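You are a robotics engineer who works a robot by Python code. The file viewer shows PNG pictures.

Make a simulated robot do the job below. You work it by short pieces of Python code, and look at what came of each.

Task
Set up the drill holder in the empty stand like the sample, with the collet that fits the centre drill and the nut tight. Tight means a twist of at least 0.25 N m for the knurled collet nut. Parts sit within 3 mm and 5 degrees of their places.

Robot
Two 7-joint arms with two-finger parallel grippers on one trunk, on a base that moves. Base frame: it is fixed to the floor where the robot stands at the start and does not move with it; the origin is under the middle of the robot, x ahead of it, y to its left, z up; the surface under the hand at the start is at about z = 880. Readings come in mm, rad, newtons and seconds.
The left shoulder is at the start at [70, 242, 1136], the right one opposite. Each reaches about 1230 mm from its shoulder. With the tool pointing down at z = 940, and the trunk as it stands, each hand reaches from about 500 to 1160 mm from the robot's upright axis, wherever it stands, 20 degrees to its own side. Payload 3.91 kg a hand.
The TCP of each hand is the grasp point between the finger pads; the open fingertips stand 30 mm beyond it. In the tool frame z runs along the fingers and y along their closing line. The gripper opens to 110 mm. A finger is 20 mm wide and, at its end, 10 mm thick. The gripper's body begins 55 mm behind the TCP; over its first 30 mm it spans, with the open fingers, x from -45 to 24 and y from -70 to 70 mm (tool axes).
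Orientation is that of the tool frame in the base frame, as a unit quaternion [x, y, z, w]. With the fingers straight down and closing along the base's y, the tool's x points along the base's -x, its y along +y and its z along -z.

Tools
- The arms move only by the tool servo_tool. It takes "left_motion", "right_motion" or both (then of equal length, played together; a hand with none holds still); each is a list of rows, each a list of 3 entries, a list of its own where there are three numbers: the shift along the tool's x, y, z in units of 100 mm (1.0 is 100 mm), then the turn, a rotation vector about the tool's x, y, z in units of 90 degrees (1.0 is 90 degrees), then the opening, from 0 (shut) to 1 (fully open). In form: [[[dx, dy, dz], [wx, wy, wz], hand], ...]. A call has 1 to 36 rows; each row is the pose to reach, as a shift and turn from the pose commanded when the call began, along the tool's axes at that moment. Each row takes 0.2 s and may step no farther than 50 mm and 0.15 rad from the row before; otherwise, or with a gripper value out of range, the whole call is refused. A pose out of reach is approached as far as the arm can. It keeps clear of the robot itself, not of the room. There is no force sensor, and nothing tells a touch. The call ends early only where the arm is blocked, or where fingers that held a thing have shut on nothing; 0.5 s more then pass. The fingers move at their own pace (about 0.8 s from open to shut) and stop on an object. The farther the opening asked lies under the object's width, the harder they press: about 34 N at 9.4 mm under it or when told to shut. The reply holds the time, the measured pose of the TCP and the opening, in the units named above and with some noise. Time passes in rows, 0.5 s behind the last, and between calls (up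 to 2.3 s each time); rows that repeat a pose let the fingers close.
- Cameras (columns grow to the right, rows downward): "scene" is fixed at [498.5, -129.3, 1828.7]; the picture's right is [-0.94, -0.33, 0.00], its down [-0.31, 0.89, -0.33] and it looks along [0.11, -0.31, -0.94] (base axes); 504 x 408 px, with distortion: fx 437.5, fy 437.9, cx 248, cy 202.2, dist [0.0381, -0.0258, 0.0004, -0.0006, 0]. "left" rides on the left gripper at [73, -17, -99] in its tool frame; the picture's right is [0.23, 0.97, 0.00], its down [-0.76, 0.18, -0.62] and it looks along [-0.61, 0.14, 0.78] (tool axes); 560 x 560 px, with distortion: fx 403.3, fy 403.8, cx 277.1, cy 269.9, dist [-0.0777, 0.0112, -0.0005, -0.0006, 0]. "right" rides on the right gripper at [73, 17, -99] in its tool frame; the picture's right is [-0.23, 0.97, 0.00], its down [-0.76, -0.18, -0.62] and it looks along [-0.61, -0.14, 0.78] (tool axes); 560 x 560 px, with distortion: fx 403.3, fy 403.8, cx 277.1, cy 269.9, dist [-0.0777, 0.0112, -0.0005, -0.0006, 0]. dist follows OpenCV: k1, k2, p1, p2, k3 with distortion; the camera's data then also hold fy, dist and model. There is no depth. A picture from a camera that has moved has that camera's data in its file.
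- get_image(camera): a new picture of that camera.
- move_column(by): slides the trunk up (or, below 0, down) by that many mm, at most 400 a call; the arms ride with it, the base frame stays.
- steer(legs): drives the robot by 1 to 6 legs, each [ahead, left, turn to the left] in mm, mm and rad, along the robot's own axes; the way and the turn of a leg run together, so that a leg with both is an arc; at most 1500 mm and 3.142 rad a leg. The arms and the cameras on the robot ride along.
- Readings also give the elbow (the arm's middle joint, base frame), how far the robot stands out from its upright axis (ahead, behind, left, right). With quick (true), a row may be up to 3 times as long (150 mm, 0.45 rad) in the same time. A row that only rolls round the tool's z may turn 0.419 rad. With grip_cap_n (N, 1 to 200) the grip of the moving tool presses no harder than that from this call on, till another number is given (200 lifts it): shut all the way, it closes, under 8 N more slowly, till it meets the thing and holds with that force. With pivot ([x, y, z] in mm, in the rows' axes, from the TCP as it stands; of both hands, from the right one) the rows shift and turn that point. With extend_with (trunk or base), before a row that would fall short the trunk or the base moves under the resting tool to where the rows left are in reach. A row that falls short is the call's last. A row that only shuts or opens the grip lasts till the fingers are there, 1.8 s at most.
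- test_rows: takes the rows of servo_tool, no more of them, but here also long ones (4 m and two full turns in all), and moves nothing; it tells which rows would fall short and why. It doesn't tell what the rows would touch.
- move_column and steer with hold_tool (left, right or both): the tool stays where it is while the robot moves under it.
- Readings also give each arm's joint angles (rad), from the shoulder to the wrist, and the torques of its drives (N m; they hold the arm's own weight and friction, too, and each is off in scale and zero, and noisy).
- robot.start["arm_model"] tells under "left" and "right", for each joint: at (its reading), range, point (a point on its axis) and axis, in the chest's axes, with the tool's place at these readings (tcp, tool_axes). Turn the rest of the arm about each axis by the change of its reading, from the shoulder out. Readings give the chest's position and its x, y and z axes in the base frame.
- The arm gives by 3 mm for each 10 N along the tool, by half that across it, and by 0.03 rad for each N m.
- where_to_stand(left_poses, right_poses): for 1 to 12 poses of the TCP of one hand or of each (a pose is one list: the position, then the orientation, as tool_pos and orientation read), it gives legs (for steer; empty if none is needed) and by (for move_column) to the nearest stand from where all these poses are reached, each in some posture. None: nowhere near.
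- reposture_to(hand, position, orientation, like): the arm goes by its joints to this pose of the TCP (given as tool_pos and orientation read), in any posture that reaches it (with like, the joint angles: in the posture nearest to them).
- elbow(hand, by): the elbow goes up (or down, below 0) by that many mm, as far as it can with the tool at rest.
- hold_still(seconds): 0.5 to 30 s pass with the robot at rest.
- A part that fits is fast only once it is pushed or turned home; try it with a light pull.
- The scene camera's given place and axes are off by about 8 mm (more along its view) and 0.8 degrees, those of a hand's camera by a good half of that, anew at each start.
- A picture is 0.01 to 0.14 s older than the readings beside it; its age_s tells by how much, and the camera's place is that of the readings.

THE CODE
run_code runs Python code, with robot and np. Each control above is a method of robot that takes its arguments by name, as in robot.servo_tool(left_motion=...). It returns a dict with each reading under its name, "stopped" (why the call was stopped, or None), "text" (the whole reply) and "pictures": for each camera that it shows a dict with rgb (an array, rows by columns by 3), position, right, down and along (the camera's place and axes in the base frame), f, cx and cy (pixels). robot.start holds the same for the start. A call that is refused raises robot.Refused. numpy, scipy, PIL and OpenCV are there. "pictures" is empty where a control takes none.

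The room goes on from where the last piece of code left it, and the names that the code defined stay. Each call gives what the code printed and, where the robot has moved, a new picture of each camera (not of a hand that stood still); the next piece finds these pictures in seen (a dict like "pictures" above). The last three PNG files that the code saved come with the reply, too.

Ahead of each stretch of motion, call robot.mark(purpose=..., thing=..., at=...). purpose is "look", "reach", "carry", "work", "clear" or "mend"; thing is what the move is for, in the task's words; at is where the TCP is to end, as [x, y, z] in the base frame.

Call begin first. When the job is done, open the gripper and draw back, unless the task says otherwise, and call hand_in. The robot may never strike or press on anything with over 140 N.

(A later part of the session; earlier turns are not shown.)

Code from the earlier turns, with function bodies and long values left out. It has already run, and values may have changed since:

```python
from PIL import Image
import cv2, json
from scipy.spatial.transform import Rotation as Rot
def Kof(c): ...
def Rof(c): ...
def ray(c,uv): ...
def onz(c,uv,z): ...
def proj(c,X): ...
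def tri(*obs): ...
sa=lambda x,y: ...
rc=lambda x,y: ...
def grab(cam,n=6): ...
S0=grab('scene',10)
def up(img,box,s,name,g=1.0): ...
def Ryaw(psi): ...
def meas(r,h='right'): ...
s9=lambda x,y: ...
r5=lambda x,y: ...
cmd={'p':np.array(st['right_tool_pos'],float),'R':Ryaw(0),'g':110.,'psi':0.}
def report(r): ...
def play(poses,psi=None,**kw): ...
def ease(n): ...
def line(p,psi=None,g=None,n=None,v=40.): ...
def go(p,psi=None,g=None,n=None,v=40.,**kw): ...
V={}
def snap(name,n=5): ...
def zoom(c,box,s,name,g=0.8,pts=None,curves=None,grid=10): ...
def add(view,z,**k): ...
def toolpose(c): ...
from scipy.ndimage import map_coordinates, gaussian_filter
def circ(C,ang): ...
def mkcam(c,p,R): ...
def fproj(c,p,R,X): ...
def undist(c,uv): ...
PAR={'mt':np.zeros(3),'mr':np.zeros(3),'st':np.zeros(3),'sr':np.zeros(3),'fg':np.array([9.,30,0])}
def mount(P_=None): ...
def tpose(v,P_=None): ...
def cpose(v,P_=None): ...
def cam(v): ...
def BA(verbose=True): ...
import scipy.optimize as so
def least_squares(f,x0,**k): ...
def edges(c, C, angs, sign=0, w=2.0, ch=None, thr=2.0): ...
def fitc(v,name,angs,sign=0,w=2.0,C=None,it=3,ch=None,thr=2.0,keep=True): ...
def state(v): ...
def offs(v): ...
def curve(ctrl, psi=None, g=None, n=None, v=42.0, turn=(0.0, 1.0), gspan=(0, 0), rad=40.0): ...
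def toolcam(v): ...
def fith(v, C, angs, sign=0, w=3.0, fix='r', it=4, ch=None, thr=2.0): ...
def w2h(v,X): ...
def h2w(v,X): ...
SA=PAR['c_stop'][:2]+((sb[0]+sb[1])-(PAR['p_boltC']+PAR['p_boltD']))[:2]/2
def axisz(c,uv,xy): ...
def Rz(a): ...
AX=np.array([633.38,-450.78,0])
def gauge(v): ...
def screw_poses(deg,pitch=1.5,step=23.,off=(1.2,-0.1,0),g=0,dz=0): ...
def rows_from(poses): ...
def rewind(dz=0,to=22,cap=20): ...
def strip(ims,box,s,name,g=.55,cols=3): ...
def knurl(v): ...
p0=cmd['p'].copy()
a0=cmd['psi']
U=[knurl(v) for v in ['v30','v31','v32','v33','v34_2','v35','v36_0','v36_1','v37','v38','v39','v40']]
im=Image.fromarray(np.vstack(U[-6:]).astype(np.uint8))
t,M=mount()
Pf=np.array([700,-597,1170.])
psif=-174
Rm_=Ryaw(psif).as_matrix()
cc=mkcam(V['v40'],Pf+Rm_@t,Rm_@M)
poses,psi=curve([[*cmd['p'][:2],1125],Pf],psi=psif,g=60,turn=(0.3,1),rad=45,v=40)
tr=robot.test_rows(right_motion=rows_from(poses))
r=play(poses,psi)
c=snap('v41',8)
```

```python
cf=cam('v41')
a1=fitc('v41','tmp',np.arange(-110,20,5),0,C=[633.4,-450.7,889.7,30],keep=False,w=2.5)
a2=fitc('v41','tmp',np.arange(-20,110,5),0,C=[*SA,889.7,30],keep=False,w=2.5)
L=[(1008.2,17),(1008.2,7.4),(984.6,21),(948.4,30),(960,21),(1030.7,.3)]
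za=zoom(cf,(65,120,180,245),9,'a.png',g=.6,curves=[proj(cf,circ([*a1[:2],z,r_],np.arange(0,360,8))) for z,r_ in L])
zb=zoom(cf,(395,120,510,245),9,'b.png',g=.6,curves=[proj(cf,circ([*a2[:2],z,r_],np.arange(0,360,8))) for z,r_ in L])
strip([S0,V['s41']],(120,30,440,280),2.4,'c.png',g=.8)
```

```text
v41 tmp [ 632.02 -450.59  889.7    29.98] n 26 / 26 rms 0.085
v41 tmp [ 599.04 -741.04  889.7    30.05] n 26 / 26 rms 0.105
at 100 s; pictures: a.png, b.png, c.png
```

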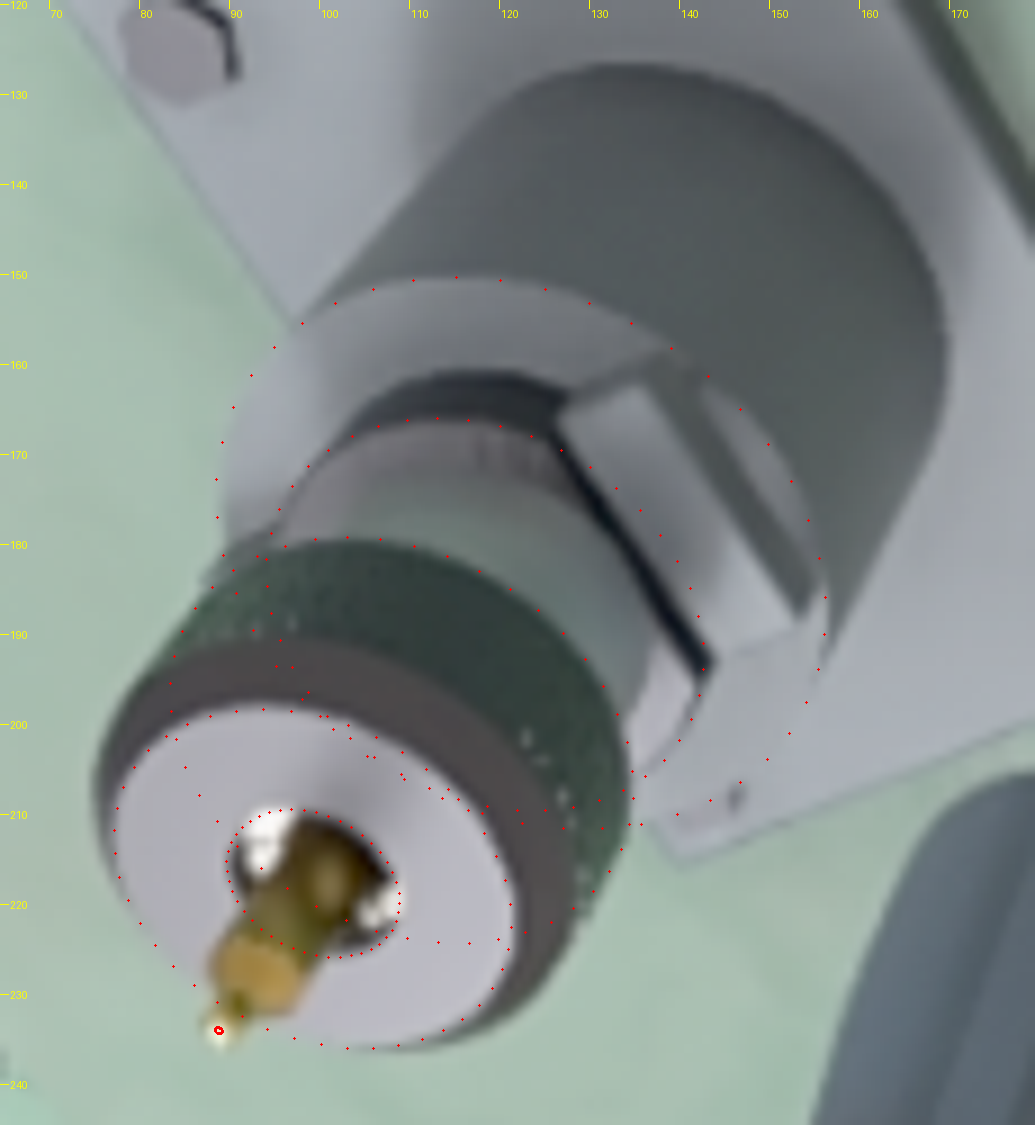

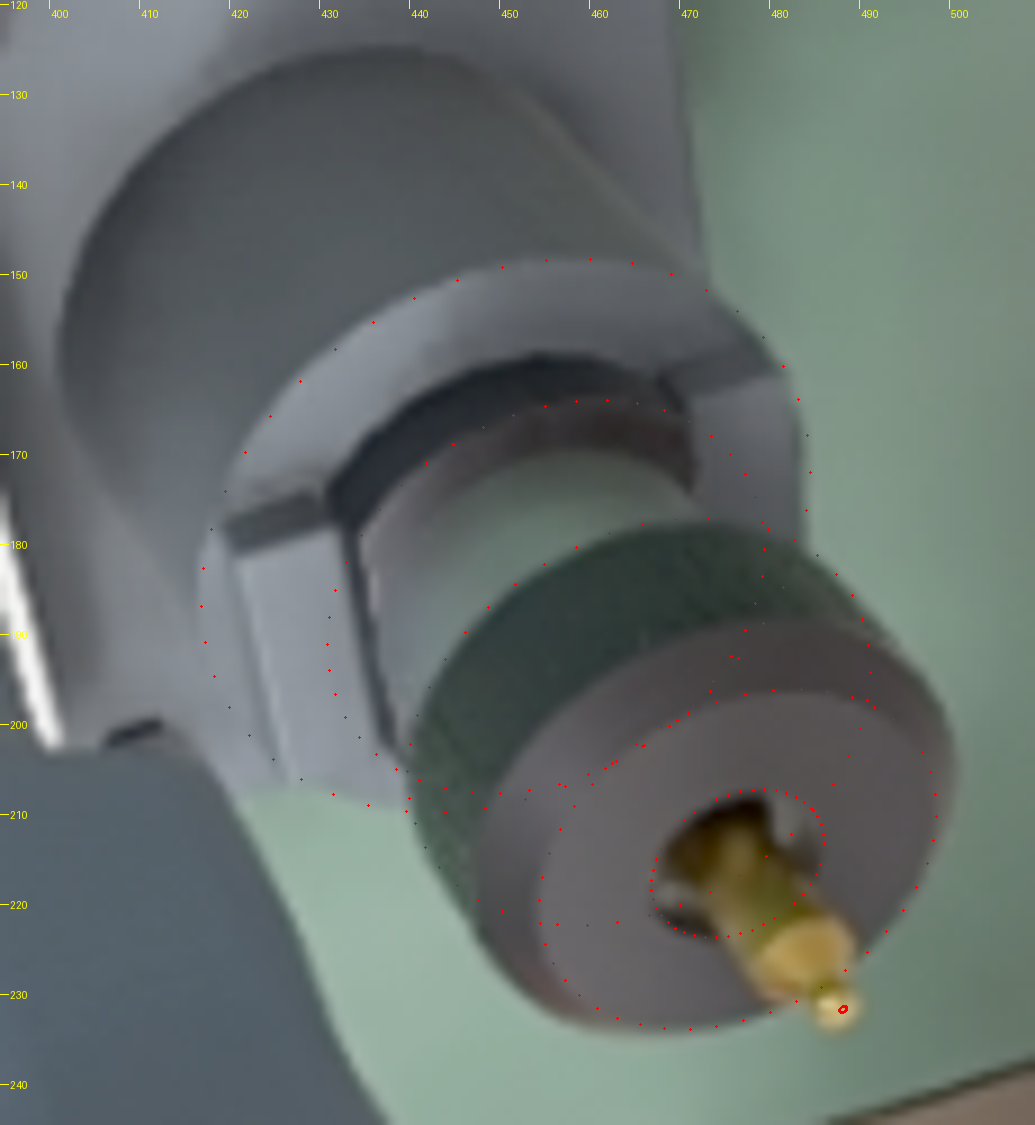

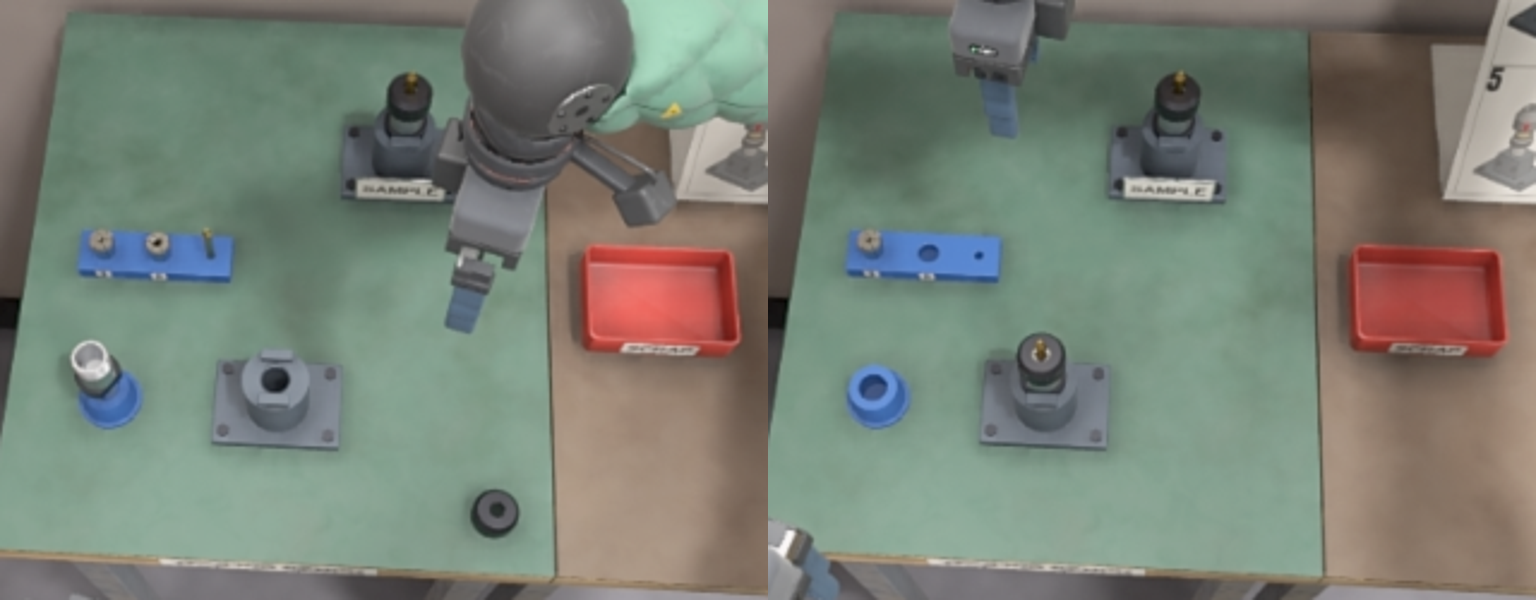

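```python
print(np.linalg.norm(PAR['p_Aim']-PAR['p_Bim']),np.linalg.norm(PAR['p_Aip']-PAR['p_Bip']))
def topview(c,ctr,z,half=32,s=14,g=.6):
    u=np.arange(-half,half,1/s); X,Y=np.meshgrid(u,-u); W=Rz(15.65).apply(np.c_[X.ravel(),Y.ravel(),0*X.ravel()])+[ctr[0],ctr[1],z]
    uv=fproj(c,c['position'],Rof(c),W).astype(np.float32).reshape(*X.shape,2)
    return (255*(cv2.remap(c['rgb'],uv[...,0],uv[...,1],cv2.INTER_CUBIC)/255.)**g).astype(np.uint8)
Image.fromarray(np.hstack([topview(cf,a1,959,s=11),topview(cf,a2,959,s=11)])).save('a.png')
Image.fromarray(np.hstack([topview(cam('v36_0'),AX,959,s=11),topview(cam('v40'),AX,959,s=11)])).save('b.png')
```

```text
33.56021222534301 33.766500760711445
at 100 s; pictures: a.png, b.png
```

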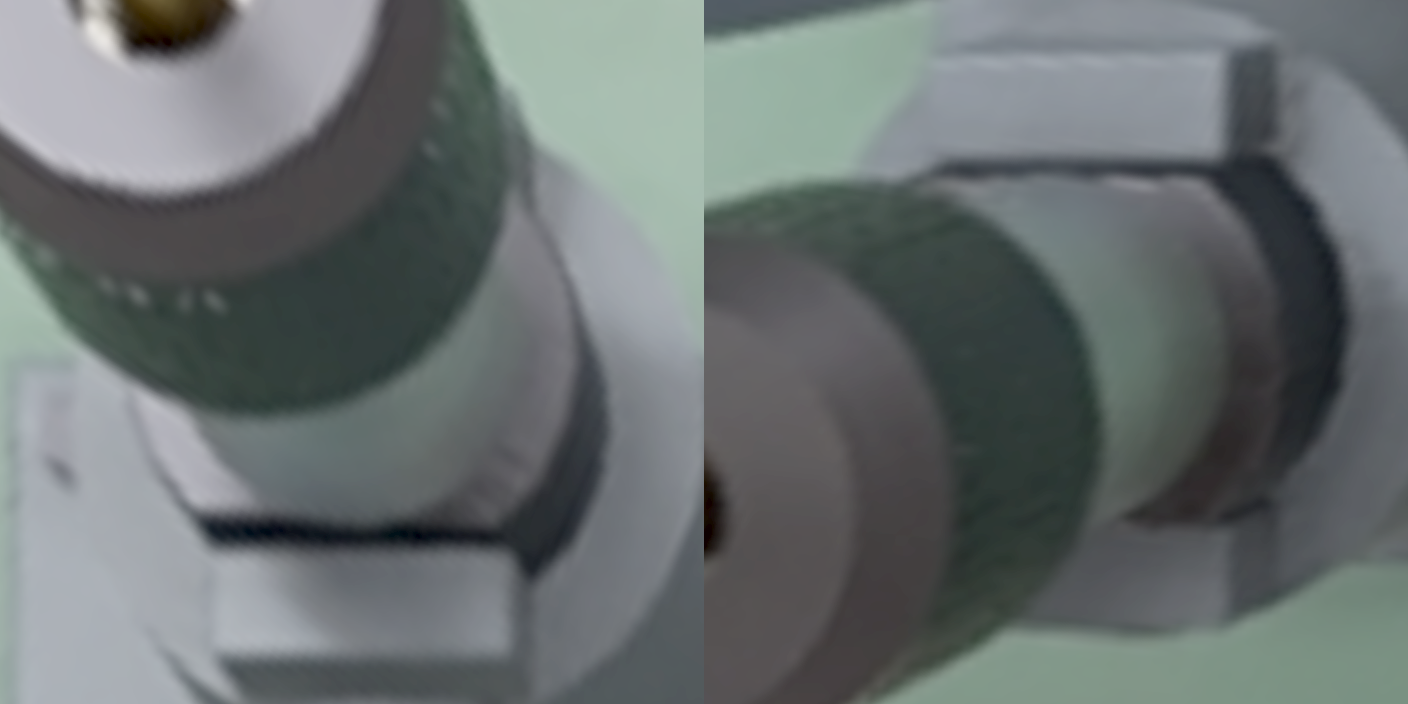

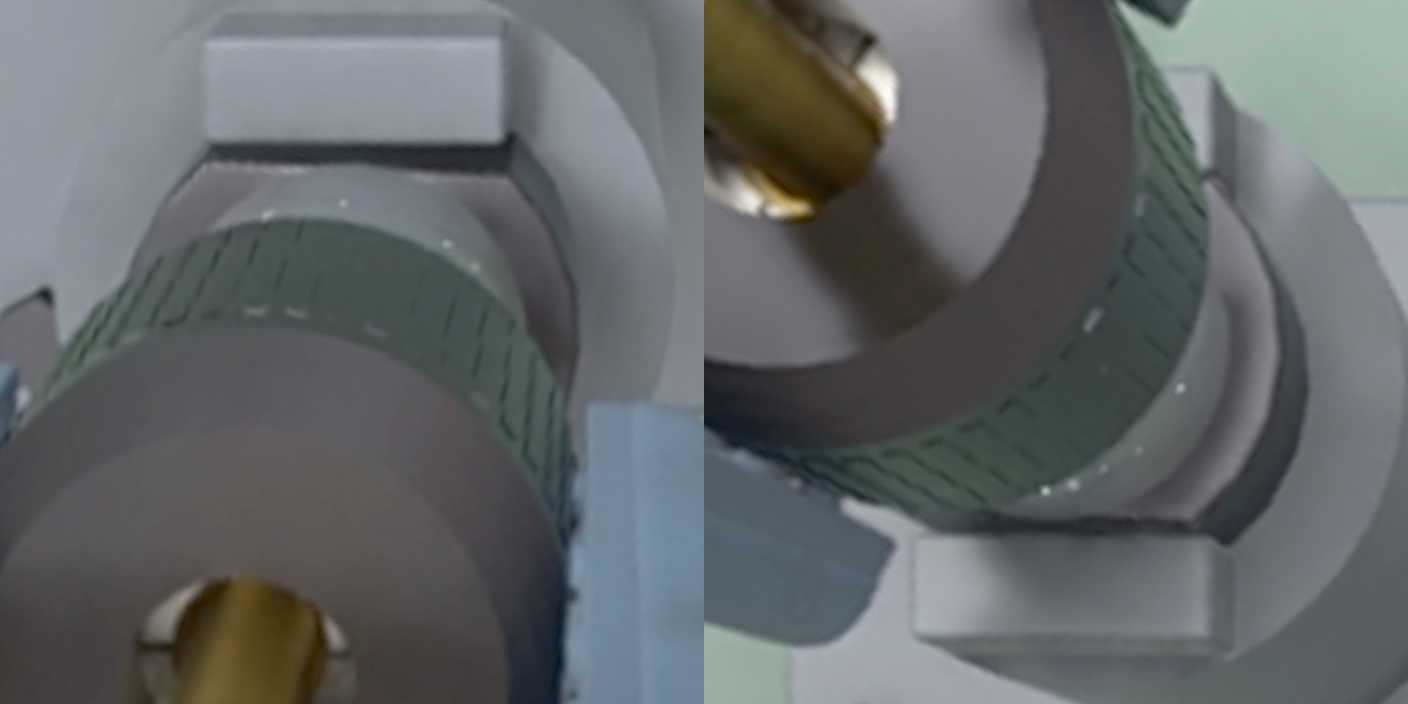

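Request:
hand_in()

```text
Handed in.
```

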